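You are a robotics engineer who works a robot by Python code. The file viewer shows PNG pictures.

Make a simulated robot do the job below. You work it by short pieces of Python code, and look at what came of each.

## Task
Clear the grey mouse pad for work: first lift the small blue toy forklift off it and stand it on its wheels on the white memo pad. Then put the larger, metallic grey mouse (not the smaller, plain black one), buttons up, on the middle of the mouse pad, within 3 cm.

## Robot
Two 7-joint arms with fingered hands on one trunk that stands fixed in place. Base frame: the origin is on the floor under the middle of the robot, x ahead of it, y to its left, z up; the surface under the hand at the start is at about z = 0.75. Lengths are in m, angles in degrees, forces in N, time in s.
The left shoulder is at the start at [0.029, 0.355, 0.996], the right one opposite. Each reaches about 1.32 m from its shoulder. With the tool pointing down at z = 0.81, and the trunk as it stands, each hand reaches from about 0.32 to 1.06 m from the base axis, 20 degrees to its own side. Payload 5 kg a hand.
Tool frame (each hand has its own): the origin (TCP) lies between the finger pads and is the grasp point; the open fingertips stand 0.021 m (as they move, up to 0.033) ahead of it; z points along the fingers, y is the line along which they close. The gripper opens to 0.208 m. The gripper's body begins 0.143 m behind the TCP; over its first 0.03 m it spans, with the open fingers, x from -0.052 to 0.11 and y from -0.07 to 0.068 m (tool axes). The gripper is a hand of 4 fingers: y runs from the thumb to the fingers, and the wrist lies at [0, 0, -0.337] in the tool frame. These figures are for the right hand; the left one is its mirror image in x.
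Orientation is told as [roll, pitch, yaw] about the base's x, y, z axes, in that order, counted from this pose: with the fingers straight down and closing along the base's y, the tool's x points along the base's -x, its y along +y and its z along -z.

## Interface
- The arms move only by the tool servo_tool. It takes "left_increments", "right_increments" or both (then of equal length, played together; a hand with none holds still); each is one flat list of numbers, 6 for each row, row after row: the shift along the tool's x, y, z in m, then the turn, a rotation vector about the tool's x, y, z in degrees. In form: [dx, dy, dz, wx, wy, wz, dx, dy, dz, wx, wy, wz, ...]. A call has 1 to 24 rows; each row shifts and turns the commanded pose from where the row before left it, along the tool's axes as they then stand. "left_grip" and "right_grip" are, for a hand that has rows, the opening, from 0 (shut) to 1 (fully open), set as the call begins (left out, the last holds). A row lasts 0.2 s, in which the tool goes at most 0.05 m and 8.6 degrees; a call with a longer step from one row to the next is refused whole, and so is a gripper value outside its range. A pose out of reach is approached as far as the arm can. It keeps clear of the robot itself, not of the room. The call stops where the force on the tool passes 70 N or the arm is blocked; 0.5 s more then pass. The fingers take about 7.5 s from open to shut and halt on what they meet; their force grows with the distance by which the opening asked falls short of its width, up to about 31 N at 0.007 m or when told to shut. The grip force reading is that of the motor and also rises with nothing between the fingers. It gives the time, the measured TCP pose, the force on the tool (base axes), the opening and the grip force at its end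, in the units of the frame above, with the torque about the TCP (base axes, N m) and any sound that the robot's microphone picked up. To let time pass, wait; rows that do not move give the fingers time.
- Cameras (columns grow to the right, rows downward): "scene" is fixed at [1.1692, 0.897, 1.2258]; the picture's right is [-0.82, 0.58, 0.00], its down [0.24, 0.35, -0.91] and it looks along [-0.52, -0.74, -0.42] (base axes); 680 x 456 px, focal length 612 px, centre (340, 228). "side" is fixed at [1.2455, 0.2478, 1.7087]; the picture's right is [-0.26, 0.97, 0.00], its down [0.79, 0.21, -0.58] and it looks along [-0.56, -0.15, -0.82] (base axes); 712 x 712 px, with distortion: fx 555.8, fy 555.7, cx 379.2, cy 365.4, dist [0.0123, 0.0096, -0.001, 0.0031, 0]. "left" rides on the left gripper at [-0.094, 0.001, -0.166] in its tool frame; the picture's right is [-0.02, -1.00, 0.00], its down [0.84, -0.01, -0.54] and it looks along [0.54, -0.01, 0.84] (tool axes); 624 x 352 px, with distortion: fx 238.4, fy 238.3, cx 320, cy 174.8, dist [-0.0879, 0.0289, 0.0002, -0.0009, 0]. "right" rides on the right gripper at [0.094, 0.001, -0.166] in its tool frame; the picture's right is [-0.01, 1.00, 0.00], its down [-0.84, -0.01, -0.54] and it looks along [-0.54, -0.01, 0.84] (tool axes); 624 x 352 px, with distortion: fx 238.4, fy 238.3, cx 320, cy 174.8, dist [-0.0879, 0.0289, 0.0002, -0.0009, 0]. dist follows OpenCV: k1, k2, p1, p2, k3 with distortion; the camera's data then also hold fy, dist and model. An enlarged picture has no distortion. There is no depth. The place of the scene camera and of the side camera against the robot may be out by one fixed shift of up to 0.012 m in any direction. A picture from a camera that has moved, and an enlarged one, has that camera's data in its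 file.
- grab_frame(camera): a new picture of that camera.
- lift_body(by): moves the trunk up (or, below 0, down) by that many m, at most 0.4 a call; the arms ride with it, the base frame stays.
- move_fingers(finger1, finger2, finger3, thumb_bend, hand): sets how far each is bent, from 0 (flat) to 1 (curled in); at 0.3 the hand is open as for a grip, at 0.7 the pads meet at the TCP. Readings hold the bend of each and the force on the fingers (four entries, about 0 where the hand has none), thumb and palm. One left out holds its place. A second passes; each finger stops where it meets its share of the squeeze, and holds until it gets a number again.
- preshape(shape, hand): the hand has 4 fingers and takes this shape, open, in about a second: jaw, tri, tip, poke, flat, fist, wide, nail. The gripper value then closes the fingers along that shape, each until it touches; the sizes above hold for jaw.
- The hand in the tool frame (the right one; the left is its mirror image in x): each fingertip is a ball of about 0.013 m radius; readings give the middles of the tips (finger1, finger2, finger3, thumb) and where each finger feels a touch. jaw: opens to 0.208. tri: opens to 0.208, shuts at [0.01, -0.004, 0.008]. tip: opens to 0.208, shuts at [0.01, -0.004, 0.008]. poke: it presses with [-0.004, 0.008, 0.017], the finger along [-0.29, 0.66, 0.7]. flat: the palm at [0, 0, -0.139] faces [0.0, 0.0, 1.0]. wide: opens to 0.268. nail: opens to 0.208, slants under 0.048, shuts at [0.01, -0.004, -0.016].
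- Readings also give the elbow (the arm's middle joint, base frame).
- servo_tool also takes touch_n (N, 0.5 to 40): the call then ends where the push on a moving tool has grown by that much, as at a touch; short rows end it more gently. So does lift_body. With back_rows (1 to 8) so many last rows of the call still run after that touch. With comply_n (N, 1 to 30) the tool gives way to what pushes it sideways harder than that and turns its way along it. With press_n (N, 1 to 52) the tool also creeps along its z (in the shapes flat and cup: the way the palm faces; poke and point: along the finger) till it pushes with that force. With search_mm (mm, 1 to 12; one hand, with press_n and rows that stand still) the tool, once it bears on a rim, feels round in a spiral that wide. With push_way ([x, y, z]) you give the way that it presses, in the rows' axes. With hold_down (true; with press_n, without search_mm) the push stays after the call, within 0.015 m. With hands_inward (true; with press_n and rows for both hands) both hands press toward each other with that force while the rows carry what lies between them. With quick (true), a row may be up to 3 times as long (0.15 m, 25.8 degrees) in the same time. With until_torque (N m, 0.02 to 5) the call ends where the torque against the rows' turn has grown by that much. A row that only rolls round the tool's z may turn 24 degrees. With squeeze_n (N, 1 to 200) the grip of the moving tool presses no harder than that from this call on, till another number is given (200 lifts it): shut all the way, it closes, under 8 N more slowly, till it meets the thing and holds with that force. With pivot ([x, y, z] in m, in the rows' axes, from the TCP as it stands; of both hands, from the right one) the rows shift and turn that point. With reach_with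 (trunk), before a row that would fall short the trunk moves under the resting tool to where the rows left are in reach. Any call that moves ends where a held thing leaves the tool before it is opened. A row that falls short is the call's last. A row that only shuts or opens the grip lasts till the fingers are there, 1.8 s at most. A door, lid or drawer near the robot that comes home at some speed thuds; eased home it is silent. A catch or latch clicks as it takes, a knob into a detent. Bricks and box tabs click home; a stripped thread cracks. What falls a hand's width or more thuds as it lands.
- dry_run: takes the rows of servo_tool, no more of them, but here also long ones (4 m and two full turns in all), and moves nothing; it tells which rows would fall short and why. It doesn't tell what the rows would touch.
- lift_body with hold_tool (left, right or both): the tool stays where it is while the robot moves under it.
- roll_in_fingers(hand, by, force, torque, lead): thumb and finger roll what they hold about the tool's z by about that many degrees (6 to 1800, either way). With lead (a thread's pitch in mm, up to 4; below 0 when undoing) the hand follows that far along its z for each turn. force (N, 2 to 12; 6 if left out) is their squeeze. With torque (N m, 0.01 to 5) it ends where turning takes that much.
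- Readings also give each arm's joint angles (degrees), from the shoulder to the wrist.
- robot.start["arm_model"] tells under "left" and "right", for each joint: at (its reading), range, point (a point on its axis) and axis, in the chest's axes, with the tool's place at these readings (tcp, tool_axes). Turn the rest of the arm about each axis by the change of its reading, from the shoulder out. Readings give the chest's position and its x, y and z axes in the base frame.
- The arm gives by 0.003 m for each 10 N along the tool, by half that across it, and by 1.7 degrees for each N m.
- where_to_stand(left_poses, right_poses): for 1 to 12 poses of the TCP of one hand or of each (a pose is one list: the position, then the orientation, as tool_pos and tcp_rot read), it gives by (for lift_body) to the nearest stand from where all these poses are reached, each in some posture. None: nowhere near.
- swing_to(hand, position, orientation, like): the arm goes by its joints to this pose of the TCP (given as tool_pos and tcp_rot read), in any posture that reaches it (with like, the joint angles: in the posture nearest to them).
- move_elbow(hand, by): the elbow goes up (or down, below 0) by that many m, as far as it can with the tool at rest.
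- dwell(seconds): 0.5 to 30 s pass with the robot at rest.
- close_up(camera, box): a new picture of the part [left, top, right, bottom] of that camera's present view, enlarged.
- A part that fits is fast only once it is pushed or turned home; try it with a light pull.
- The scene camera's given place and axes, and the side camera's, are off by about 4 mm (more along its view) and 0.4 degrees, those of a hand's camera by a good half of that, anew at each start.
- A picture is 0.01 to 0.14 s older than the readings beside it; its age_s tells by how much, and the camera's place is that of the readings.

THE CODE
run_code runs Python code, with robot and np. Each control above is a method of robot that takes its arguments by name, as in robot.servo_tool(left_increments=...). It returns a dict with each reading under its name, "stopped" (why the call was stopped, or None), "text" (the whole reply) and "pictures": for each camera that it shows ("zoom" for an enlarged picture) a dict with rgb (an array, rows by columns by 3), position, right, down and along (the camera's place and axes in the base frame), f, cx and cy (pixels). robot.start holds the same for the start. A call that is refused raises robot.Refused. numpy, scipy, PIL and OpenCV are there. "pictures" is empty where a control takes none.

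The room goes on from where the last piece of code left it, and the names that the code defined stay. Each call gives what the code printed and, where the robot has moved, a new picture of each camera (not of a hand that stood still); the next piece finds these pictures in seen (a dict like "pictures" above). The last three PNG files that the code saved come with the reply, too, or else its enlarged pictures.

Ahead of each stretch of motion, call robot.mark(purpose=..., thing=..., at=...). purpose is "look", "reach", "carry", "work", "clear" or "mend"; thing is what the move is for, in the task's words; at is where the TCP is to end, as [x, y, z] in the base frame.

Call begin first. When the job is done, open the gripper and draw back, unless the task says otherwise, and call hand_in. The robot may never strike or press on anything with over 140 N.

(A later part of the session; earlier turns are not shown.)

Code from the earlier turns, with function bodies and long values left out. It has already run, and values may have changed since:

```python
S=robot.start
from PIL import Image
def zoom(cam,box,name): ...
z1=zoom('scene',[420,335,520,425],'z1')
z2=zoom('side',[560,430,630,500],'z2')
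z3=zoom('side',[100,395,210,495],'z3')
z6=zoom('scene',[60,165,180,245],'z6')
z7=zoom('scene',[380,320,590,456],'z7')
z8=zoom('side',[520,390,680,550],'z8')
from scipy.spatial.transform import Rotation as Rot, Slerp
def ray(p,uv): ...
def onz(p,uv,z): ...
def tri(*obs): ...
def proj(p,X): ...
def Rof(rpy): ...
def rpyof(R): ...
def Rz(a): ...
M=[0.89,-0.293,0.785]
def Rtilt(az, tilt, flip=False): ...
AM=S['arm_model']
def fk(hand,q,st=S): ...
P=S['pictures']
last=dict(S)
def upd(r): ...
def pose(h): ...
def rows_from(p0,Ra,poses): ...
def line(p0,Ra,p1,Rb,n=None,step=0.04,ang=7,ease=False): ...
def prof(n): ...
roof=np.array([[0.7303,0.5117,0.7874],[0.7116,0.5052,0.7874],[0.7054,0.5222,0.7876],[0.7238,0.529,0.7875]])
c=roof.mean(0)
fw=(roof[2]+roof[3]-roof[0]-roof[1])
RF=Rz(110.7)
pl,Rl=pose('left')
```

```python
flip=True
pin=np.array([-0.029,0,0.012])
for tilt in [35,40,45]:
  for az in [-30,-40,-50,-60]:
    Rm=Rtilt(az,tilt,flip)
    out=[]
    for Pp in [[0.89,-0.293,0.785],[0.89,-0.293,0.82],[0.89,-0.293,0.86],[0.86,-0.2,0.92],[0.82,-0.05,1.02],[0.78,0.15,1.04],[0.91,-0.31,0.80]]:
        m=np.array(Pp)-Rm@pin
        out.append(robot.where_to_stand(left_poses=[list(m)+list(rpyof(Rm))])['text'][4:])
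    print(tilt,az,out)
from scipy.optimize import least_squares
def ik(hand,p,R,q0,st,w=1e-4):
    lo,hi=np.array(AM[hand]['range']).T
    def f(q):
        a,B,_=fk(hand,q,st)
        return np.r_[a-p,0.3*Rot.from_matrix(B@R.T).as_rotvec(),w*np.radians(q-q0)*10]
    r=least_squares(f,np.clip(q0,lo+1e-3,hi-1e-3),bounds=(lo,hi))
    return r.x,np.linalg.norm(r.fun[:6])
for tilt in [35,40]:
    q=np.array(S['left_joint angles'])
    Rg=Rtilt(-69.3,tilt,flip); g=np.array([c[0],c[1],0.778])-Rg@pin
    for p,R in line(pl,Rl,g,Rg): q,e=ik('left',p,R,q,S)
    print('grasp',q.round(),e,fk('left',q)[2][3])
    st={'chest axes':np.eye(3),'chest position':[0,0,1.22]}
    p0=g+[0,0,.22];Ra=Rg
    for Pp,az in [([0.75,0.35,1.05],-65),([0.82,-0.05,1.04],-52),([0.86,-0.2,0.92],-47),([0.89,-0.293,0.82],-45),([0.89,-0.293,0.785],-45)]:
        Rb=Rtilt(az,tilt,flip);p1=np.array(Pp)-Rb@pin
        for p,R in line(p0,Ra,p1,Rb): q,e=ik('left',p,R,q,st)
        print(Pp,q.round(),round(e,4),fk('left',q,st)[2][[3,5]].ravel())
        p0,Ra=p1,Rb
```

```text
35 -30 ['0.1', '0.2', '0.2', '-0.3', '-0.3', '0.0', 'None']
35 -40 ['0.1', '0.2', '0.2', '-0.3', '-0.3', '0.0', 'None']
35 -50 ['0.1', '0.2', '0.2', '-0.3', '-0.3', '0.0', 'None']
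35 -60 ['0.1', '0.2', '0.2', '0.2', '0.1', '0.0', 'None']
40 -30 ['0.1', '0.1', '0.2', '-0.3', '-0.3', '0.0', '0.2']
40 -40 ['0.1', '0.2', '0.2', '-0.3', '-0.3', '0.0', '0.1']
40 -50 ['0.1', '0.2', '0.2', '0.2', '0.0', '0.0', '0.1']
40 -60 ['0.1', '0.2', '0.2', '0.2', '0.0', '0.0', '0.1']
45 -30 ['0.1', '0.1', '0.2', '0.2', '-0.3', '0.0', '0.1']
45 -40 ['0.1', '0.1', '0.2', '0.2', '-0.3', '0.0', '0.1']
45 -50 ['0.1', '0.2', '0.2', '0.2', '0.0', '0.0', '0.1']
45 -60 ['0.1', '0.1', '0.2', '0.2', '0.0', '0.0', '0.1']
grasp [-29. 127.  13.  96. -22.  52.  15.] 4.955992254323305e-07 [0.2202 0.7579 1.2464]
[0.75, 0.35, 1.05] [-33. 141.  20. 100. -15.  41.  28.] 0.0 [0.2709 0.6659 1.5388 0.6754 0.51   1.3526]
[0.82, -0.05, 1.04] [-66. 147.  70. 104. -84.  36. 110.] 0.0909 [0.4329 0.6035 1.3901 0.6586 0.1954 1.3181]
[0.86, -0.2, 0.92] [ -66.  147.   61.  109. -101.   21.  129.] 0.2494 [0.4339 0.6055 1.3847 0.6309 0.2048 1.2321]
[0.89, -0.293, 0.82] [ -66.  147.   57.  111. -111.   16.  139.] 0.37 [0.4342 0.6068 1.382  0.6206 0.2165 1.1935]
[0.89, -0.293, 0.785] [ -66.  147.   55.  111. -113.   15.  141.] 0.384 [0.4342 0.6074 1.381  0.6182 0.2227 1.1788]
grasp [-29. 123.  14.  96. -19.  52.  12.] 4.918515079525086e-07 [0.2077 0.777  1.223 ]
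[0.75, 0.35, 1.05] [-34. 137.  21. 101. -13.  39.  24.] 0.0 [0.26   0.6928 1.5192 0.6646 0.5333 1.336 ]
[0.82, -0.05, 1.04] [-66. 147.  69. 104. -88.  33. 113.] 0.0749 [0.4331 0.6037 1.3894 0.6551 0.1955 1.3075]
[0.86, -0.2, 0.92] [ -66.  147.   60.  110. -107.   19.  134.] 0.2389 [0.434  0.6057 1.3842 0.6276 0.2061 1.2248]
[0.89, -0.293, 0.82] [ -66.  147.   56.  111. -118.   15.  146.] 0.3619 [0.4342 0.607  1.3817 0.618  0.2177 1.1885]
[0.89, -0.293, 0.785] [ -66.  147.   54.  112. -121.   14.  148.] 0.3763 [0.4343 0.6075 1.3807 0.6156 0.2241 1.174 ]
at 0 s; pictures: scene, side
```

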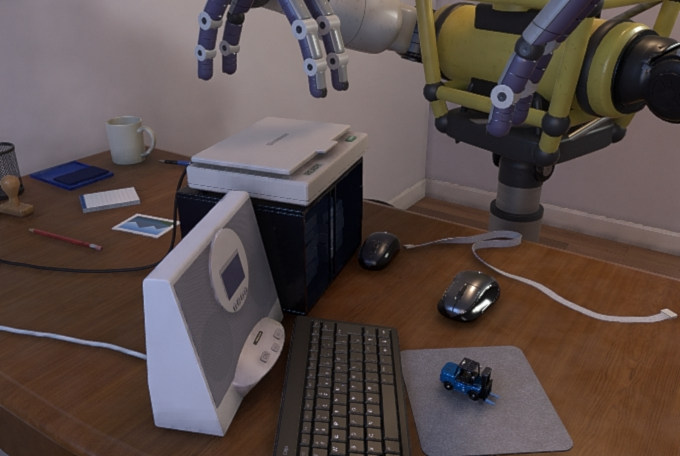

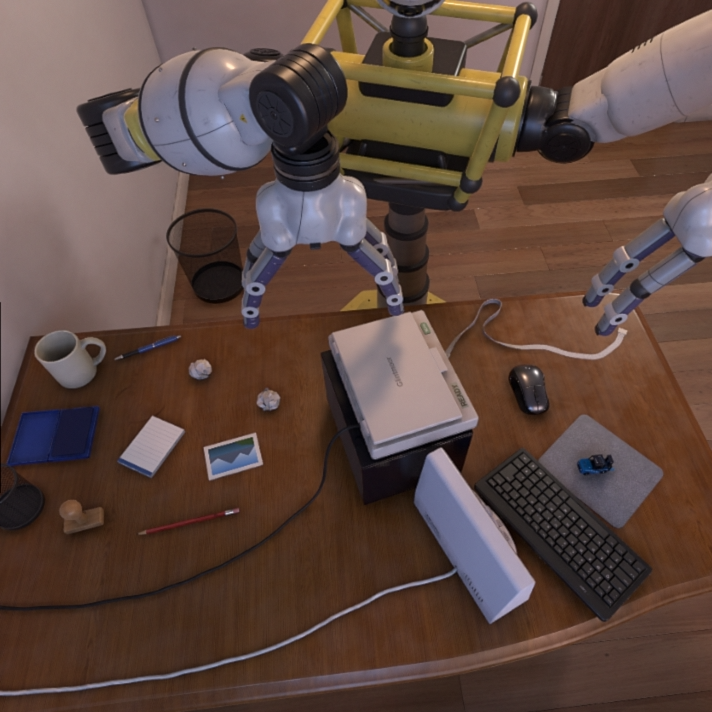

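```python
TILT=38
Rg=Rtilt(-69.3,TILT,True); g=np.array([c[0],c[1],0.778])-Rg@pin
pre=g-Rg[:,2]*0.06+[0,0,0.08]
print('pre',pre,rpyof(Rg))
q0=np.array(S['left_joint angles'])
def ikfix(hand,p,R,qs,st,j,val):
    lo,hi=np.array(AM[hand]['range']).T
    def f(q):
        a,B,_=fk(hand,q,st)
        return np.r_[a-p,0.3*Rot.from_matrix(B@R.T).as_rotvec(),0.01*(q[j]-val)]
    r=least_squares(f,np.clip(qs,lo+1e-3,hi-1e-3),bounds=(lo,hi))
    return r.x,np.linalg.norm(r.fun)
for j1 in [20,35,50,65,80,95,110,125]:
  for seed in [[j1,60,-70,95,-40,60,30],[j1,60,-70,95,140,-60,-150]]:
    q,e=ikfix('left',pre,Rg,np.array(seed,float),S,0,j1)
    if e>1e-3: continue
    path=np.array([fk('left',q0+(q-q0)*t)[0] for t in np.linspace(0,1,11)])
    dev=path-np.linspace(path[0],path[-1],11)
    print(j1,q.round(),'elbow',fk('left',q)[2][3],'mid',path[5],'dev',np.linalg.norm(dev,axis=1).max().round(3),'minz',path[:,2].min().round(3))
```

```text
pre [0.7102 0.5371 0.9326] [  0.   38.  110.7]
65 [ 65.  62. -26.  91. -75. 102.  50.] elbow [0.2679 0.7994 0.9121] mid [0.5449 0.7298 0.976 ] dev 0.211 minz 0.919
65 [  65.   62.  -26.   91.  105. -102. -130.] elbow [0.2679 0.7994 0.9121] mid [0.7659 0.8411 1.4154] dev 0.54 minz 0.933
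80 [ 80.  70. -50.  91. -66.  92.  47.] elbow [0.2303 0.8248 0.9777] mid [0.5408 0.7347 0.9697] dev 0.217 minz 0.916
80 [  80.   70.  -50.   91.  114.  -92. -133.] elbow [0.2303 0.8248 0.9777] mid [0.762  0.8431 1.3871] dev 0.518 minz 0.933
95 [ 95.  73. -70.  91. -60.  87.  44.] elbow [0.2125 0.8319 1.0181] mid [0.535  0.741  0.9589] dev 0.226 minz 0.909
95 [  95.   73.  -70.   91.  120.  -87. -136.] elbow [0.2124 0.8319 1.0181] mid [0.753  0.8613 1.362 ] dev 0.509 minz 0.933
110 [110.  74. -89.  91. -56.  83.  41.] elbow [0.2001 0.8337 1.0518] mid [0.5311 0.7435 0.9446] dev 0.235 minz 0.9
110 [ 110.   74.  -89.   91.  124.  -83. -139.] elbow [0.2001 0.8337 1.0518] mid [0.7458 0.8804 1.3342] dev 0.499 minz 0.929
125 [ 125.   73. -108.   91.  -51.   79.   39.] elbow [0.1898 0.8321 1.0859] mid [0.5313 0.7387 0.9269] dev 0.242 minz 0.889
125 [ 125.   73. -108.   91.  129.  -79. -141.] elbow [0.1897 0.8321 1.0859] mid [0.7439 0.8944 1.3009] dev 0.486 minz 0.92
at 0 s; pictures: none, as the robot has not moved
```

```python
print('shelf',onz(P['left'],(80,185),0),onz(P['left'],(0,55),0))
st={'chest axes':np.eye(3),'chest position':[0,0,1.2]}
q,e=ikfix('left',g,Rg,np.array([110,74,-89,91,-56,83,41.]),S,0,110); print('grasp',q.round(),e,fk('left',q)[2][3])
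p0=g+[0,0,.2];Ra=Rg; LQ=[]
for Pp,az in [([0.75,0.35,1.04],-65),([0.82,-0.05,1.04],-52),([0.86,-0.2,0.95],-47),([0.89,-0.293,0.82],-45),([0.89,-0.293,0.785],-45)]:
    Rb=Rtilt(az,TILT,True);p1=np.array(Pp)-Rb@pin
    for p,R in line(p0,Ra,p1,Rb): q,e=ik('left',p,R,q,st);LQ.append(q)
    print(Pp,q.round(),round(e,4),fk('left',q,st)[2][[3,5]].ravel())
    p0,Ra=p1,Rb
def spheres(h,q,st):
    t,R,pts=fk(h,q,st)
    A=np.vstack([np.linspace(pts[1],pts[3],8)[2:],np.linspace(pts[3],pts[5],8),np.linspace(pts[5],t,6)])
    return A,np.r_[np.full(14,0.095),np.linspace(0.07,0.135 if h=='right' else 0.07,6)]
LS=[spheres('left',q,st) for q in LQ]; LA=np.vstack([a for a,b in LS]);Lr=np.concatenate([b for a,b in LS])
def clear_r(q):
    A,r=spheres('right',q,st)
    d=np.linalg.norm(A[:,None]-LA[None],axis=2)-r[:,None]-Lr[None]
    w=(A[:,0]-0.085)*-0.359+(A[:,1]+0.93)*0.933-r
    return round(d.min(),3),round(w.min(),3)
qr0=np.array(S['right_joint angles']);pr,Rr=pose('right')
print(clear_r(qr0))
for tp,rp in [([0.70,-0.25,1.25],[15,-35,21]),([0.75,-0.30,1.2],[10,-30,15]),([0.72,-0.32,1.12],[0,-20,21]),([0.80,-0.30,1.22],[0,-35,21]),([0.7,-0.2,1.3],[10,-35,21])]:
    q=qr0.copy()
    for p,R in line(pr,Rr,np.array(tp),Rof(rp)): q,e=ik('right',p,R,q,S)
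    print(tp,rp,q.round(),round(e,4),fk('right',q)[2][[3,5]].ravel(),clear_r(q),robot.dry_run(right_increments=rows_from(pr,Rr,line(pr,Rr,np.array(tp),Rof(rp))))['text'][:60])
for back,up in [(0.15,0.03),(0.18,0.03),(0.2,0.0)]:
  pre=g-Rg[:,2]*back+[0,0,up]
  for j1 in [95,110,125]:
    q,e=ikfix('left',pre,Rg,np.array([j1,60,-70,95,-40,60,30.]),S,0,j1)
    path=np.array([fk('left',q0+(q-q0)*t)[0] for t in np.linspace(0,1,21)])
    dev=np.linalg.norm(path[:,None]-np.linspace(path[0],path[-1],41)[None],axis=2).min(1)
    print(pre,j1,q.round(),'elbow',fk('left',q)[2][3],'dev',dev.max().round(3),'minz',path[:,2].min().round(3))
```

```text
shelf [-0.7417  1.722   0.    ] [-0.0176  1.9405  0.    ]
grasp [ 110.   74. -104.   96.  -55.   68.   37.] 6.3756996855556286e-15 [0.1996 0.8349 1.0421]
[0.75, 0.35, 1.04] [ 113.   61. -104.  101.  -60.   60.   59.] 0.0 [0.2777 0.7857 1.297  0.6688 0.5241 1.3329]
[0.82, -0.05, 1.04] [ 115.   21. -110.   91.  -77.   43.  107.] 0.0 [0.4664 0.5051 1.3983 0.7017 0.1014 1.3329]
[0.86, -0.2, 0.95] [ 109.    2. -114.   75.  -83.   39.  119.] 0.0 [ 0.5071  0.3419  1.3537  0.729  -0.0595  1.2429]
[0.89, -0.293, 0.82] [  98.  -11. -117.   56.  -85.   36.  118.] 0.0 [ 0.5114  0.2241  1.2486  0.7542 -0.1571  1.1129]
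[0.89, -0.293, 0.785] [  95.  -12. -118.   55.  -86.   34.  118.] 0.0 [ 0.5116  0.2188  1.2279  0.7542 -0.1571  1.0779]
(np.float64(-0.197), np.float64(0.259))
[0.7, -0.25, 1.25] [15, -35, 21] [ 111.   40.  -50.   91.  100. -103.  -56.] 0.0 [ 0.4119 -0.6577  1.1502  0.5569 -0.3984  1.5167] (np.float64(0.076), np.float64(0.047)) every row is in reach
right fingertips at the last pose, as 
[0.75, -0.3, 1.2] [10, -30, 15] [ 111.   40.  -57.   88.   95. -105.  -55.] 0.0 [ 0.4091 -0.6622  1.148   0.6048 -0.3995  1.4875] (np.float64(0.074), np.float64(0.044)) every row is in reach
right fingertips at the last pose, as 
[0.72, -0.32, 1.12] [0, -20, 21] [ 110.   41.  -62.   93.   95. -112.  -56.] 0.0 [ 0.4113 -0.6649  1.1367  0.6124 -0.3613  1.4368] (np.float64(0.044), np.float64(0.041)) every row is in reach
right fingertips at the last pose, as 
[0.8, -0.3, 1.22] [0, -35, 21] [ 114.   38.  -61.   85.   87. -103.  -62.] 0.0 [ 0.4156 -0.6421  1.1696  0.6195 -0.3693  1.4961] (np.float64(0.093), np.float64(0.061)) every row is in reach
right fingertips at the last pose, as 
[0.7, -0.2, 1.3] [10, -35, 21] [ 118.   32.  -54.   85.   97. -106.  -53.] 0.0 [ 0.4243 -0.6004  1.2094  0.5432 -0.3229  1.5719] (np.float64(0.091), np.float64(0.097)) every row is in reach
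right fingertips at the last pose, as 
[0.6906 0.5889 0.9535] 95 [ 95.  75. -68.  87. -59.  92.  41.] elbow [0.1936 0.8386 1.0189] dev 0.218 minz 0.929
[0.6906 0.5889 0.9535] 110 [110.  76. -86.  87. -55.  88.  39.] elbow [0.1814 0.8404 1.0478] dev 0.23 minz 0.918
[0.6906 0.5889 0.9535] 125 [ 125.   76. -105.   87.  -51.   85.   36.] elbow [0.1711 0.8396 1.0763] dev 0.237 minz 0.905
[0.6841 0.6062 0.9772] 95 [ 95.  75. -64.  85. -60.  95.  41.] elbow [0.196  0.8377 1.0208] dev 0.218 minz 0.947
[0.6841 0.6062 0.9772] 110 [110.  76. -84.  85. -55.  92.  38.] elbow [0.1819 0.84   1.0499] dev 0.23 minz 0.935
[0.6841 0.6062 0.9772] 125 [ 125.   76. -103.   85.  -51.   89.   36.] elbow [0.1704 0.8396 1.0778] dev 0.237 minz 0.921
[0.6797 0.6177 0.9629] 95 [ 95.  76. -66.  85. -59.  95.  39.] elbow [0.1846 0.8416 1.0192] dev 0.215 minz 0.938
[0.6797 0.6177 0.9629] 110 [110.  77. -85.  85. -55.  91.  37.] elbow [0.1725 0.8433 1.0458] dev 0.227 minz 0.926
[0.6797 0.6177 0.9629] 125 [ 125.   77. -104.   85.  -52.   88.   35.] elbow [0.1624 0.8428 1.0718] dev 0.236 minz 0.913
at 0 s; pictures: scene, side
```

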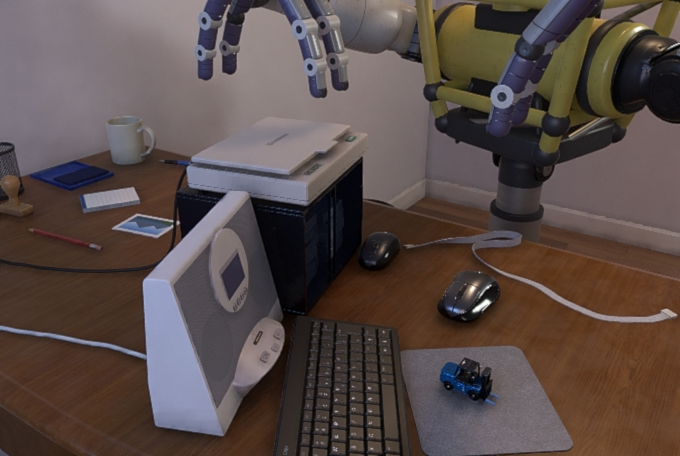

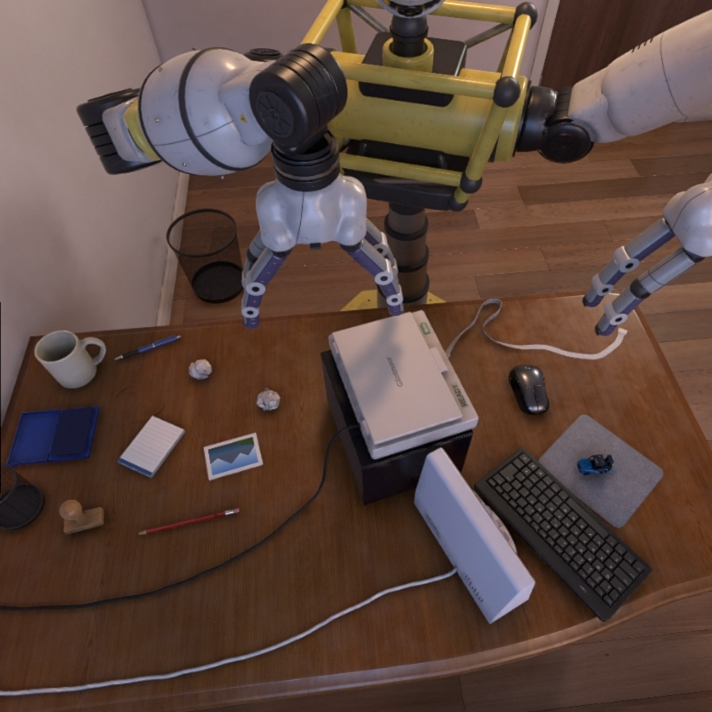

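```python
from scipy.optimize import minimize
def cl(q):
    A,r=spheres('right',q,st)
    d=np.linalg.norm(A[:,None]-LA[None],axis=2)-r[:,None]-Lr[None]
    w=(A[:,0]-0.085)*-0.359+(A[:,1]+0.93)*0.933-r
    return np.r_[d.min(1)-0.10,w-0.14]
W=np.array([1,1,.7,.7,.4,.4,.2])
res=minimize(lambda x:np.sum((W*x)**2),np.radians([20,12,20,0,0,15,0]),constraints={'type':'ineq','fun':lambda x:cl(qr0+np.degrees(x))},method='SLSQP')
qr1=qr0+np.degrees(res.x); t,R,pts=fk('right',qr1)
print(qr1.round(),t,rpyof(R),R[:,2],pts[[3,5]],clear_r(qr1))
for s in np.linspace(0,1,6): print(fk('right',qr0+(qr1-qr0)*s)[0])
```

```text
[122.  13. -50.  71.  95. -88. -39.] [0.6915 0.0668 1.4316] [ 39.2384 -39.5826   5.3831] [ 0.432   0.676  -0.5969] [[ 0.4555 -0.4424  1.2651]
 [ 0.5459 -0.1611  1.6329]] (np.float64(0.1), np.float64(0.234))
[ 0.6755 -0.      1.0273]
[0.6914 0.0246 1.0926]
[0.7024 0.0448 1.1669]
[0.707  0.0593 1.2492]
[0.7037 0.067  1.338 ]
[0.6915 0.0668 1.4316]
at 0 s; pictures: none, as the robot has not moved
```

```python
for qq in [[120,18,-48,62,85,-90,-39],[122,20,-45,66,75,-95,-39],[122,20,-45,70,65,-100,-39],[120,20,-40,70,60,-100,-39]]:
    qq=np.array(qq,float);t,R,pts=fk('right',qq)
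    path=np.array([fk('right',qr0+(qq-qr0)*s)[0] for s in np.linspace(0,1,21)])
    dev=np.linalg.norm(path[:,None]-np.linspace(path[0],path[-1],41)[None],axis=2).min(1).max()
    print(qq,t,rpyof(R),R[:,2],pts[[3,5]].ravel(),clear_r(qq),dev.round(3),path[:,2].min())
```

```text
[120.  18. -48.  62.  85. -90. -39.] [ 0.8247 -0.0878  1.454 ] [ 45.9422 -37.4708 -15.3263] [ 0.5979  0.5812 -0.5519] [ 0.4539 -0.4866  1.2491  0.6231 -0.2838  1.64  ] (np.float64(0.182), np.float64(0.193)) 0.042 1.0272792269645612
[122.  20. -45.  66.  75. -95. -39.] [ 0.8099 -0.1554  1.4983] [ 42.8195 -45.3966 -20.9242] [ 0.7305  0.4483 -0.515 ] [ 0.4395 -0.505   1.2623  0.5636 -0.3066  1.6719] (np.float64(0.248), np.float64(0.181)) 0.05 1.0272792269645612
[ 122.   20.  -45.   70.   65. -100.  -39.] [ 0.8125 -0.1935  1.4977] [ 35.4634 -51.4285 -23.608 ] [ 0.8158  0.2766 -0.5078] [ 0.4395 -0.505   1.2623  0.5375 -0.2867  1.6689] (np.float64(0.265), np.float64(0.181)) 0.054 1.0272792269645612
[ 120.   20.  -40.   70.   60. -100.  -39.] [ 0.8231 -0.222   1.5149] [ 41.9229 -51.7383 -30.7354] [ 0.8436  0.2757 -0.4607] [ 0.4468 -0.5073  1.2494  0.5387 -0.3149  1.6703] (np.float64(0.296), np.float64(0.176)) 0.061 1.0272792269645612
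at 0 s; pictures: none, as the robot has not moved
```

```python
def show(r,h='left'):
    upd(r)
    print('stopped:',r['stopped'],'t',r.get('time'))
    print('\n'.join(l for l in r['text'].split('\n') if not l.startswith('right' if h=='left' else 'left')))
qq=np.array([120,18,-48,62,85,-90,-39.]);t,R,_=fk('right',qq)
robot.mark(purpose='clear',thing='way of the small blue toy forklift to the white memo pad',at=[float(x) for x in t])
show(robot.swing_to(hand='right',position=[float(x) for x in t],orientation=[float(x) for x in rpyof(R)],like=[float(x) for x in qq]),'right')
pre=g-Rg[:,2]*0.17+[0,0,0.04]
ql,e=ikfix('left',pre,Rg,np.array([110,76,-85,86,-55,90,38.]),last,0,108)
robot.mark(purpose='reach',thing='small blue toy forklift',at=[float(x) for x in g])
try:
    show(robot.swing_to(hand='left',position=[float(x) for x in pre],orientation=[float(x) for x in rpyof(Rg)],like=[float(x) for x in ql]))
except robot.Refused as e: print('refused',e)
```

```text
stopped: None t 2.1
time: 2.1
right_tool_pos: [0.8245, -0.0884, 1.4544]
right_tcp_rot: [45.9, -37.4, -15.3]
right_force: [-0.5, -0.3, 0.0]
right_wrist_torque: [0.02, 0.02, 0.01]
right_opening: 0.2077
right_finger_force: 0.1
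right_shape: jaw
right_bend: [0.3, 0.3, 0.3, 0.3]
right_finger forces: [0.0, 0.0, 0.0, 0.0, 0.2, 0.1]
right_fingertips: [[0.029, 0.1168, 0.0082], [-0.0288, 0.117, 0.0074], [-0.0283, -0.1163, 0.0088], [0.0285, -0.1169, 0.0083]]
right_joint angles: [120.9, 18.4, -49.9, 61.5, 86.6, -89.1, -39.2]
right_elbow: [0.4473, -0.4853, 1.2512]
trunk travel left (down, up): [-0.374, 0.247]
chest position: [0.0083, 0.0007, 0.995]
chest axes: [[0.9993, 0.0, -0.0367], [0.0, 1.0, 0.0], [0.0367, 0.0, 0.9993]]
stopped: None t 10.6
time: 10.6
left_tool_pos: [0.6859, 0.6014, 0.9782]
left_tcp_rot: [0.1, 38.3, 110.7]
left_force: [-0.3, -0.4, -0.3]
left_wrist_torque: [-0.01, 0.01, -0.02]
left_opening: 0.2079
left_finger_force: 0.0
left_shape: jaw
left_bend: [0.3, 0.3, 0.3, 0.3]
left_finger forces: [0.0, 0.0, 0.1, 0.1, 0.0, 0.0]
left_fingertips: [[-0.0288, 0.1169, 0.0078], [0.0292, 0.1168, 0.0077], [0.0282, -0.1168, 0.0078], [-0.0294, -0.1169, 0.0079]]
left_joint angles: [105.6, 75.1, -77.8, 85.1, -56.5, 92.6, 39.5]
left_elbow: [0.1894, 0.8413, 1.0406]
trunk travel left (down, up): [-0.374, 0.247]
chest position: [0.0084, 0.0007, 0.9946]
chest axes: [[0.9993, 0.0001, -0.037], [-0.0001, 1.0, 0.0], [0.037, 0.0, 0.9993]]
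at 11 s; pictures: scene, right, left, side
```

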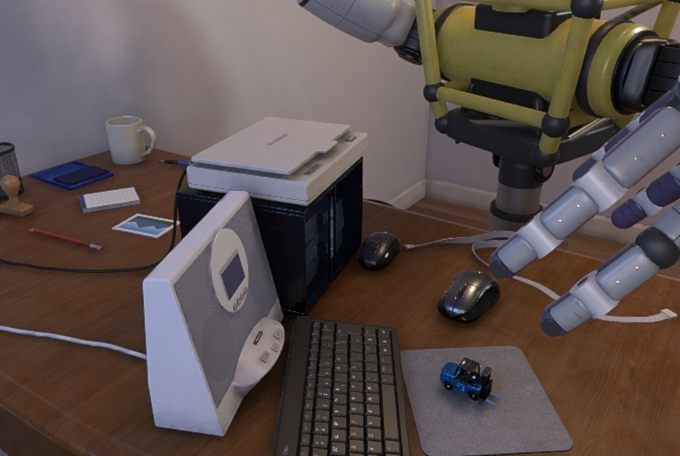

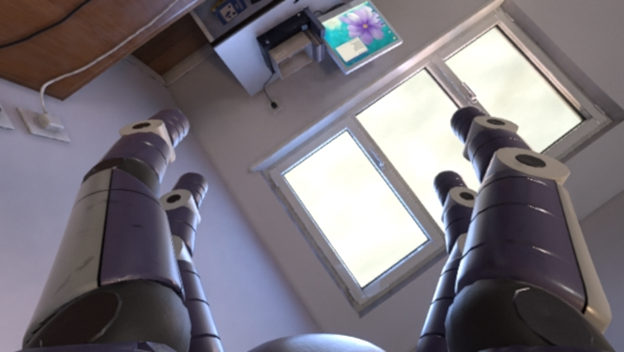

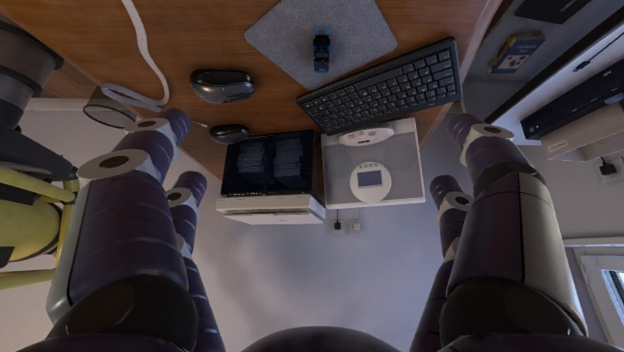

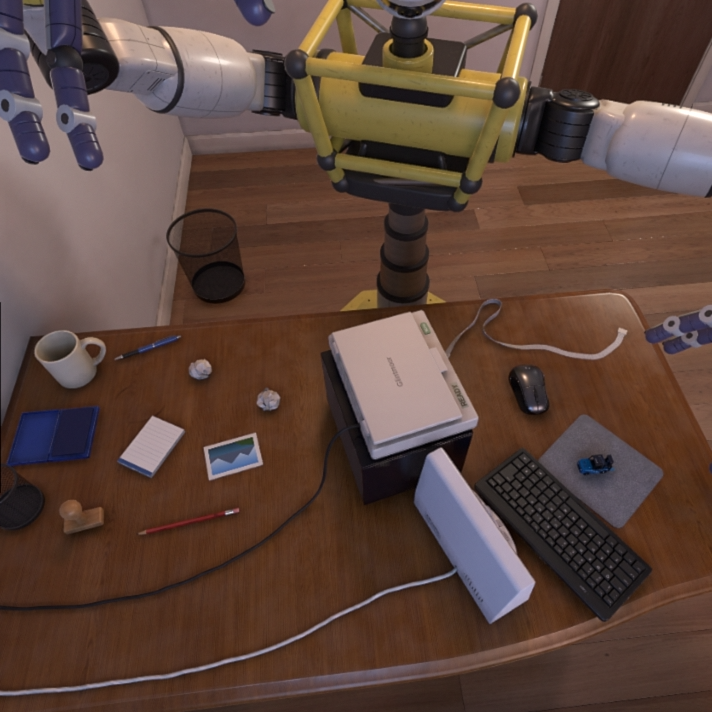

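```python
L1=seen['left']
y1=zoom('left',[270,20,374,80],'y1')
y2=zoom('left',[170,55,274,115],'y2')
pl,Rl=pose('left')
way=[(g,Rg),(g+[0,0,0.15],Rg)]
for Pp,az in [([0.75,0.35,1.04],-65),([0.82,-0.05,1.04],-52),([0.86,-0.2,0.95],-47),([0.89,-0.293,0.82],-45),([0.89,-0.293,0.785],-45),([0.89,-0.293,0.58],-45)]:
    Rb=Rtilt(az,TILT,True);way.append((np.array(Pp)-Rb@pin,Rb))
print(robot.dry_run(left_increments=rows_from(pl,Rl,way))['text'])
print(proj(y1,roof))
```

```text
y1 {'position': array([0.6224, 0.766 , 1.0518]), 'right': array([ 0.9314,  0.364 , -0.0098]), 'down': array([ 0.1282, -0.3025,  0.9445]), 'along': array([ 0.3408, -0.8809, -0.3284]), 'f': 1287.0, 'cx': 299.9, 'cy': 869.3, 'age_s': 0.051, 'rgb': (350, 624, 3)}
y2 {'position': array([0.6224, 0.766 , 1.0518]), 'right': array([ 0.9314,  0.364 , -0.0098]), 'down': array([ 0.1282, -0.3025,  0.9445]), 'along': array([ 0.3408, -0.8809, -0.3284]), 'f': 1275.0, 'cx': 856.3, 'cy': 672.8, 'age_s': 0.051, 'rgb': (350, 624, 3)}
every row is in reach
left fingertips at the last pose, as now bent (base frame): [[0.807, -0.373, 0.579], [0.839, -0.405, 0.614], [1.004, -0.24, 0.615], [0.972, -0.207, 0.58]]
[[338.8638 280.7426]
 [265.555  278.0459]
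 [265.3739 224.8625]
 [341.8717 226.283 ]]
at 11 s; pictures: scene, side, y1.png, y2.png
```

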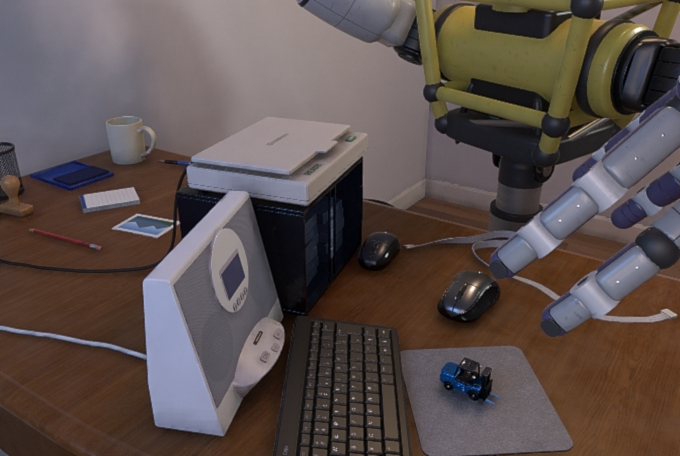

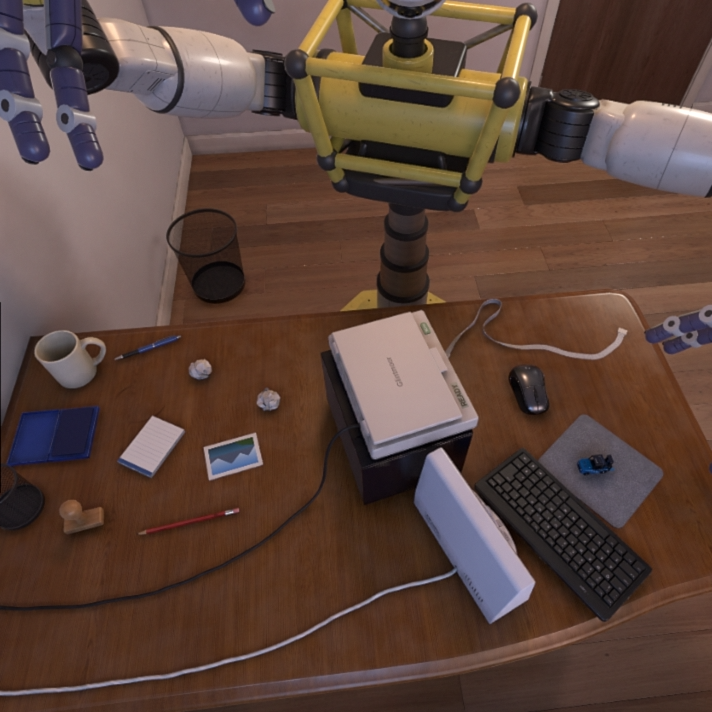

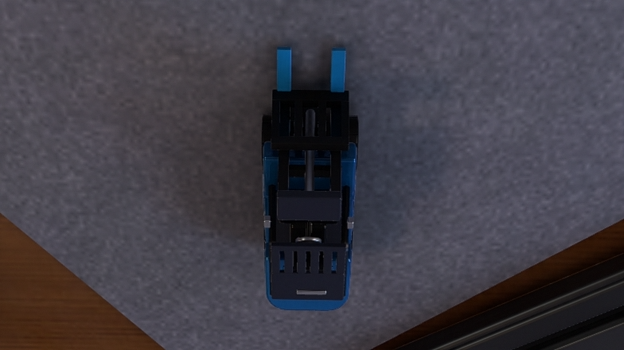

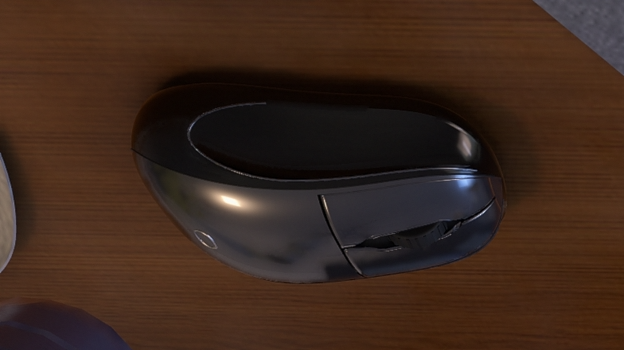

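```python
def go(poses,grip=None,**kw):
    p0,Ra=pose('left')
    a=dict(left_increments=rows_from(p0,Ra,poses))
    if grip is not None:a['left_grip']=float(grip)
    r=robot.servo_tool(**a,**kw); show(r); print('target',poses[-1][0],rpyof(poses[-1][1])); return r
def tips():
    p,R=pose('left'); return np.array(last['left_fingertips'])@R.T+p
pl,Rl=pose('left')
hov=g+np.array([0.002,-0.002,0.03])-Rg[:,2]*0.025
r=go(line(pl,Rl,hov,Rg,n=24,ease=True),grip=0.25)
print(tips())
```

```text
stopped: None t 15.8
time: 15.8
left_tool_pos: [0.722, 0.5137, 0.8555]
left_tcp_rot: [0.1, 38.2, 110.7]
left_force: [0.2, 0.5, -0.2]
left_wrist_torque: [0.03, 0.0, 0.02]
left_opening: 0.0506
left_finger_force: 0.0
left_shape: jaw
left_bend: [0.6, 0.6, 0.6, 0.6]
left_finger forces: [0.0, 0.0, 0.0, 0.0, 0.0, 0.0]
left_fingertips: [[-0.0288, 0.039, 0.008], [0.0295, 0.0387, 0.0077], [0.0283, -0.0379, 0.0088], [-0.0297, -0.0391, 0.0083]]
left_joint angles: [95.7, 73.9, -80.0, 94.1, -59.6, 77.5, 41.5]
left_elbow: [0.205, 0.8339, 1.0137]
left joints allow a turn about the tool's z of: [210.0, -130.0]
trunk travel left (down, up): [-0.374, 0.247]
chest position: [0.0083, 0.0007, 0.9946]
chest axes: [[0.9993, 0.0, -0.0368], [0.0, 1.0, 0.0], [0.0368, 0.0, 0.9993]]
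target [0.7198 0.515  0.855 ] [ -0.   38.  110.7]
[[0.6792 0.5165 0.8315]
 [0.6956 0.4739 0.8677]
 [0.7672 0.5012 0.866 ]
 [0.7521 0.5445 0.8306]]
at 16 s; pictures: scene, left, side
```

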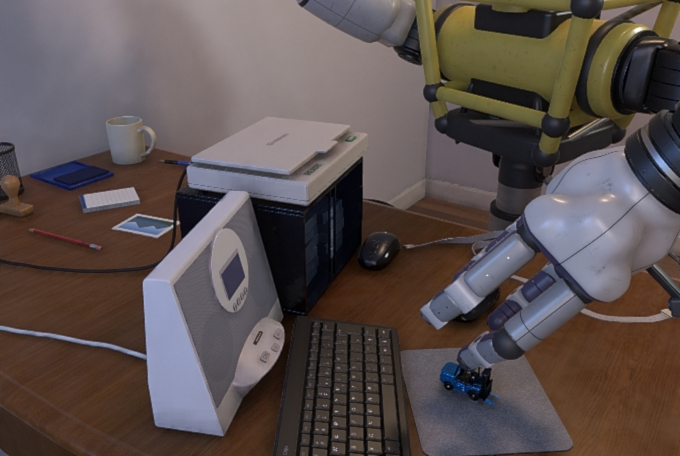

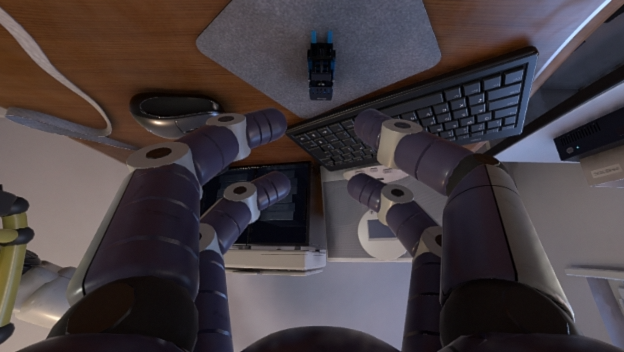

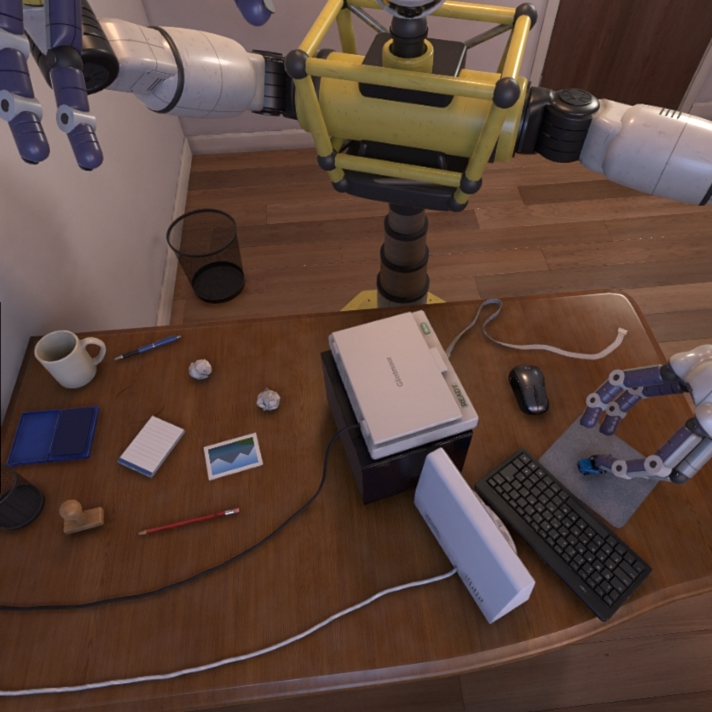

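```python
from PIL import ImageDraw
def overlay(p,name,pts=None,balls=None,gamma=0.7):
    im=Image.fromarray((255*(p['rgb']/255.)**gamma).astype('uint8'));d=ImageDraw.Draw(im)
    if pts is not None:
        for u,v in proj(p,pts): d.ellipse([u-2,v-2,u+2,v+2],outline='red')
    if balls is not None:
        for b in balls:
            w=b-p['position'];w/=np.linalg.norm(w);e1=np.cross(w,[0,0,1]);e1/=np.linalg.norm(e1);e2=np.cross(w,e1)
            a=np.linspace(0,2*np.pi,48)
            for u,v in proj(p,b+0.013*(np.outer(np.cos(a),e1)+np.outer(np.sin(a),e2))): d.point([u,v],fill='lime');d.point([u+1,v],fill='lime')
    im.save(name+'.png')
L2=seen['left'];T2=tips()
y3=zoom('left',[240,20,400,150],'y3');overlay(y3,'y3',roof,T2)
y4=zoom('scene',[405,285,535,415],'y4');overlay(y4,'y4',roof,T2)
y5=zoom('side',[560,385,670,495],'y5');overlay(y5,'y5',roof,T2)
```

```text
y3 {'position': array([0.6568, 0.679 , 0.9294]), 'right': array([ 0.9309,  0.3652, -0.0087]), 'down': array([ 0.1279, -0.3034,  0.9442]), 'along': array([ 0.3422, -0.8801, -0.3291]), 'f': 609.9, 'cx': 311.3, 'cy': 413.7, 'age_s': 0.025, 'rgb': (350, 624, 3)}
y4 {'position': array([1.1692, 0.897 , 1.2258]), 'right': array([-0.8168,  0.5769,  0.    ]), 'down': array([ 0.2443,  0.3459, -0.9059]), 'along': array([-0.5226, -0.7399, -0.4235]), 'f': 2147.5, 'cx': -116.0, 'cy': -199.9, 'age_s': 0.067, 'rgb': (456, 680, 3)}
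y5 {'position': array([1.2455, 0.2478, 1.7087]), 'right': array([-0.255 ,  0.9669,  0.    ]), 'down': array([ 0.789 ,  0.2081, -0.578 ]), 'along': array([-0.5589, -0.1474, -0.816 ]), 'f': 3609.6, 'cx': -1164.4, 'cy': -127.4, 'age_s': 0.102, 'rgb': (712, 712, 3)}
at 16 s; pictures: y3.png, y4.png, y5.png
```

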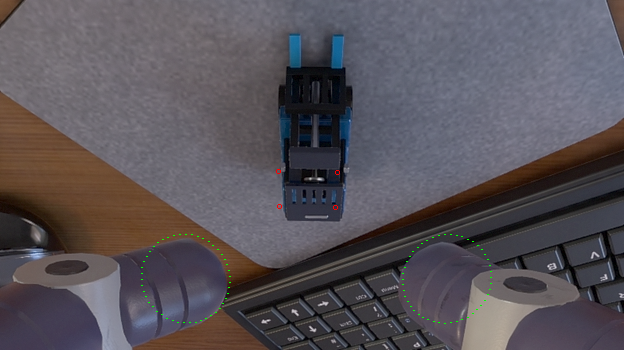

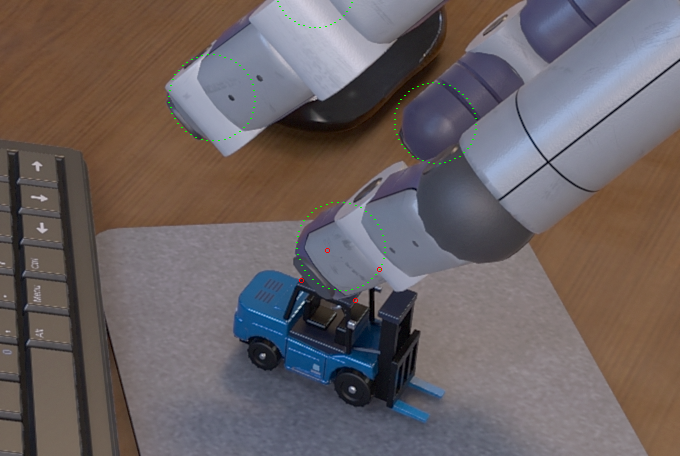

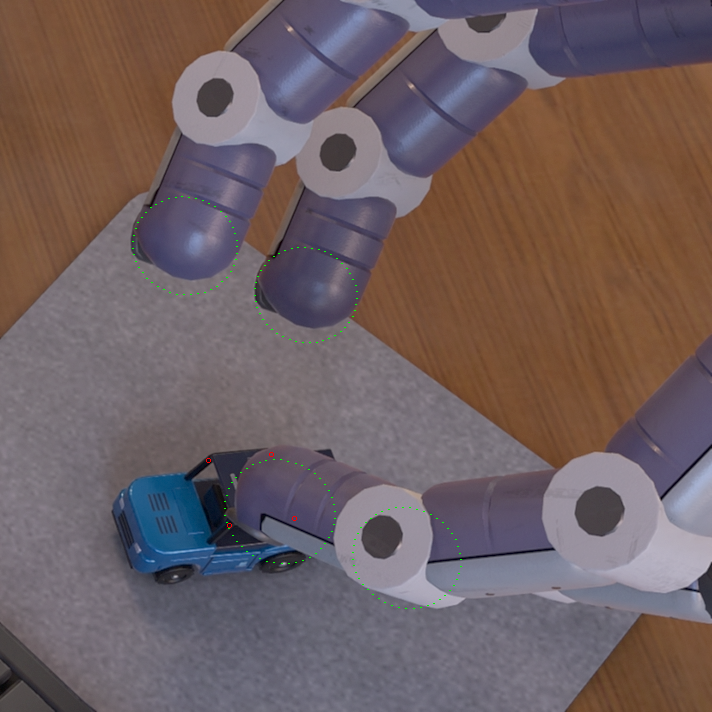

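```python
y6=zoom('left',[280,25,362,108],'y6')
y7=zoom('left',[120,80,235,145],'y7')
def big(p,name,box,k=3,gamma=0.55):
    im=Image.fromarray((255*(p['rgb']/255.)**gamma).astype('uint8')).crop(box);im=im.resize((im.width*k,im.height*k),Image.BICUBIC);im.save(name+'.png')
big(y7,'y7',(0,0,624,350),2)
big(y6,'y6',(200,0,420,350));big(y1,'y1',(200,0,420,350))
```

```text
y6 {'position': array([0.6568, 0.679 , 0.9294]), 'right': array([ 0.9309,  0.3652, -0.0087]), 'down': array([ 0.1279, -0.3034,  0.9442]), 'along': array([ 0.3422, -0.8801, -0.3291]), 'f': 949.0, 'cx': 307.4, 'cy': 618.1, 'age_s': 0.025, 'rgb': (350, 624, 3)}
y7 {'position': array([0.6568, 0.679 , 0.9294]), 'right': array([ 0.9309,  0.3652, -0.0087]), 'down': array([ 0.1279, -0.3034,  0.9442]), 'along': array([ 0.3422, -0.8801, -0.3291]), 'f': 1182.3, 'cx': 1050.3, 'cy': 499.1, 'age_s': 0.025, 'rgb': (350, 624, 3)}
at 16 s; pictures: y7.png, y6.png, y1.png
```

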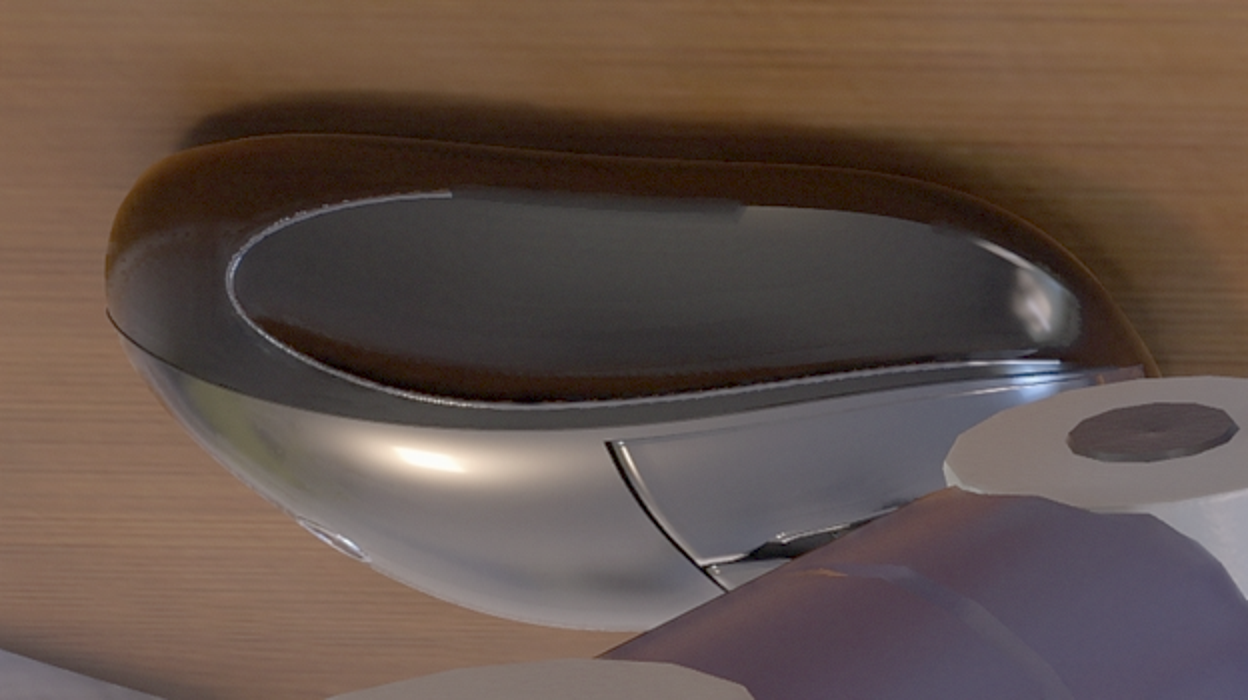

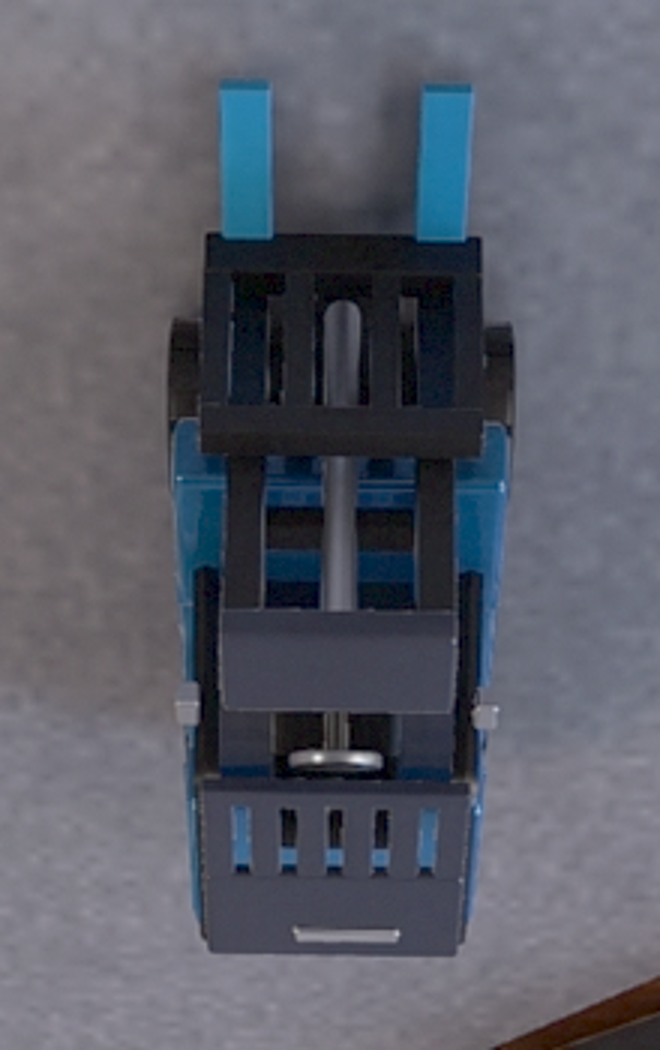

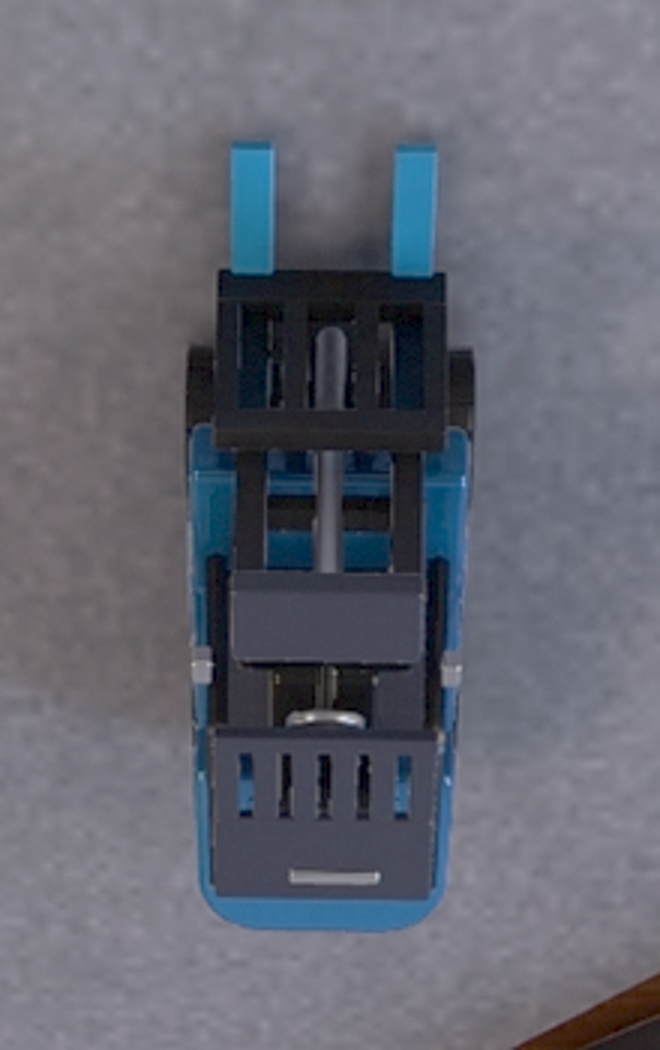

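```python
def corr(p,dr,dd):
    q=dict(p);q['position']=p['position']-dr*p['right']-dd*p['down'];return q
cs=lambda p:corr(p,0.0007,0.0007)
cd=lambda p:corr(p,0.0009,-0.0041)
ch=lambda p:corr(p,-0.0006,0.0012)
b=lambda u,v:(200+u/3,v/3)
RR=[]
for a,bb,h1,h2 in [((277,157),(364,358),(431,899),(457,955)),((315,113),(331,256),(216,896),(209,952)),((389,140),(430,248),(213,736),(203,790)),((354,186),(466,348),(437,739),(469,793))]:
    X,e=tri((cs(z1),a),(cd(z2),bb),(ch(y1),b(*h1)),(ch(y6),b(*h2)));RR.append(X)
    print(X,e,tri((cs(z1),a),(cd(z2),bb)),tri((cs(z1),a),(ch(y6),b(*h2))))
RR=np.array(RR);c2=RR.mean(0);print(c2)
f1=onz(ch(y6),b(346,88),c2[2]-0.0345);r1=onz(ch(y6),b(333,953),c2[2]);print(f1,r1,np.degrees(np.arctan2(*(f1-r1)[[1,0]])))
print('pad corner',tri((cs(z7),(443,102)),(cd(z8),(288,108))))
print('memo')
MM=[]
for n,a,bb in [('a',(110,174),(112,459)),('b',(417,127),(338,168)),('c',(452,197),(543,256)),('d',(129,249),(324,557)),('c bot',(454,220),(550,269))]:
    X,e=tri((cs(z6),a),(cd(z3),bb));MM.append(X);print(n,X,e)
MM=np.array(MM[:4]);print(MM.mean(0))
```

```text
[0.7336 0.5109 0.7894] [1.3, 0.6, 1.1, 0.7] (array([0.7335, 0.5116, 0.7883]), [0.2, 0.2]) (array([0.7337, 0.511 , 0.7891]), [1.0, 1.0])
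[0.7152 0.5046 0.7898] [1.5, 0.3, 1.2, 0.6] (array([0.7148, 0.5051, 0.7883]), [0.2, 0.2]) (array([0.7155, 0.505 , 0.7896]), [1.0, 1.0])
[0.7089 0.5215 0.7897] [1.2, 0.5, 1.2, 0.6] (array([0.7087, 0.5221, 0.7886]), [0.1, 0.1]) (array([0.7091, 0.5218, 0.7895]), [0.9, 0.9])
[0.7269 0.5281 0.7893] [1.3, 0.7, 1.2, 0.7] (array([0.727 , 0.5289, 0.7884]), [0.2, 0.2]) (array([0.727 , 0.5281, 0.7889]), [1.0, 1.0])
[0.7211 0.5163 0.7896]
[0.7084 0.5492 0.7551] [0.7246 0.5067 0.7896] 110.86280019645328
pad corner (array([0.6072, 0.4959, 0.7525]), [0.0, 0.0])
memo
a [ 0.9385 -0.3354  0.766 ] [0.6, 0.6]
b [ 0.8347 -0.3196  0.7654] [0.3, 0.3]
c [ 0.8465 -0.2464  0.7652] [0.4, 0.4]
d [ 0.9505 -0.2622  0.7659] [0.8, 0.8]
c bot [ 0.8465 -0.247   0.7565] [0.7, 0.7]
[ 0.8925 -0.2909  0.7656]
at 16 s; pictures: none, as the robot has not moved
```

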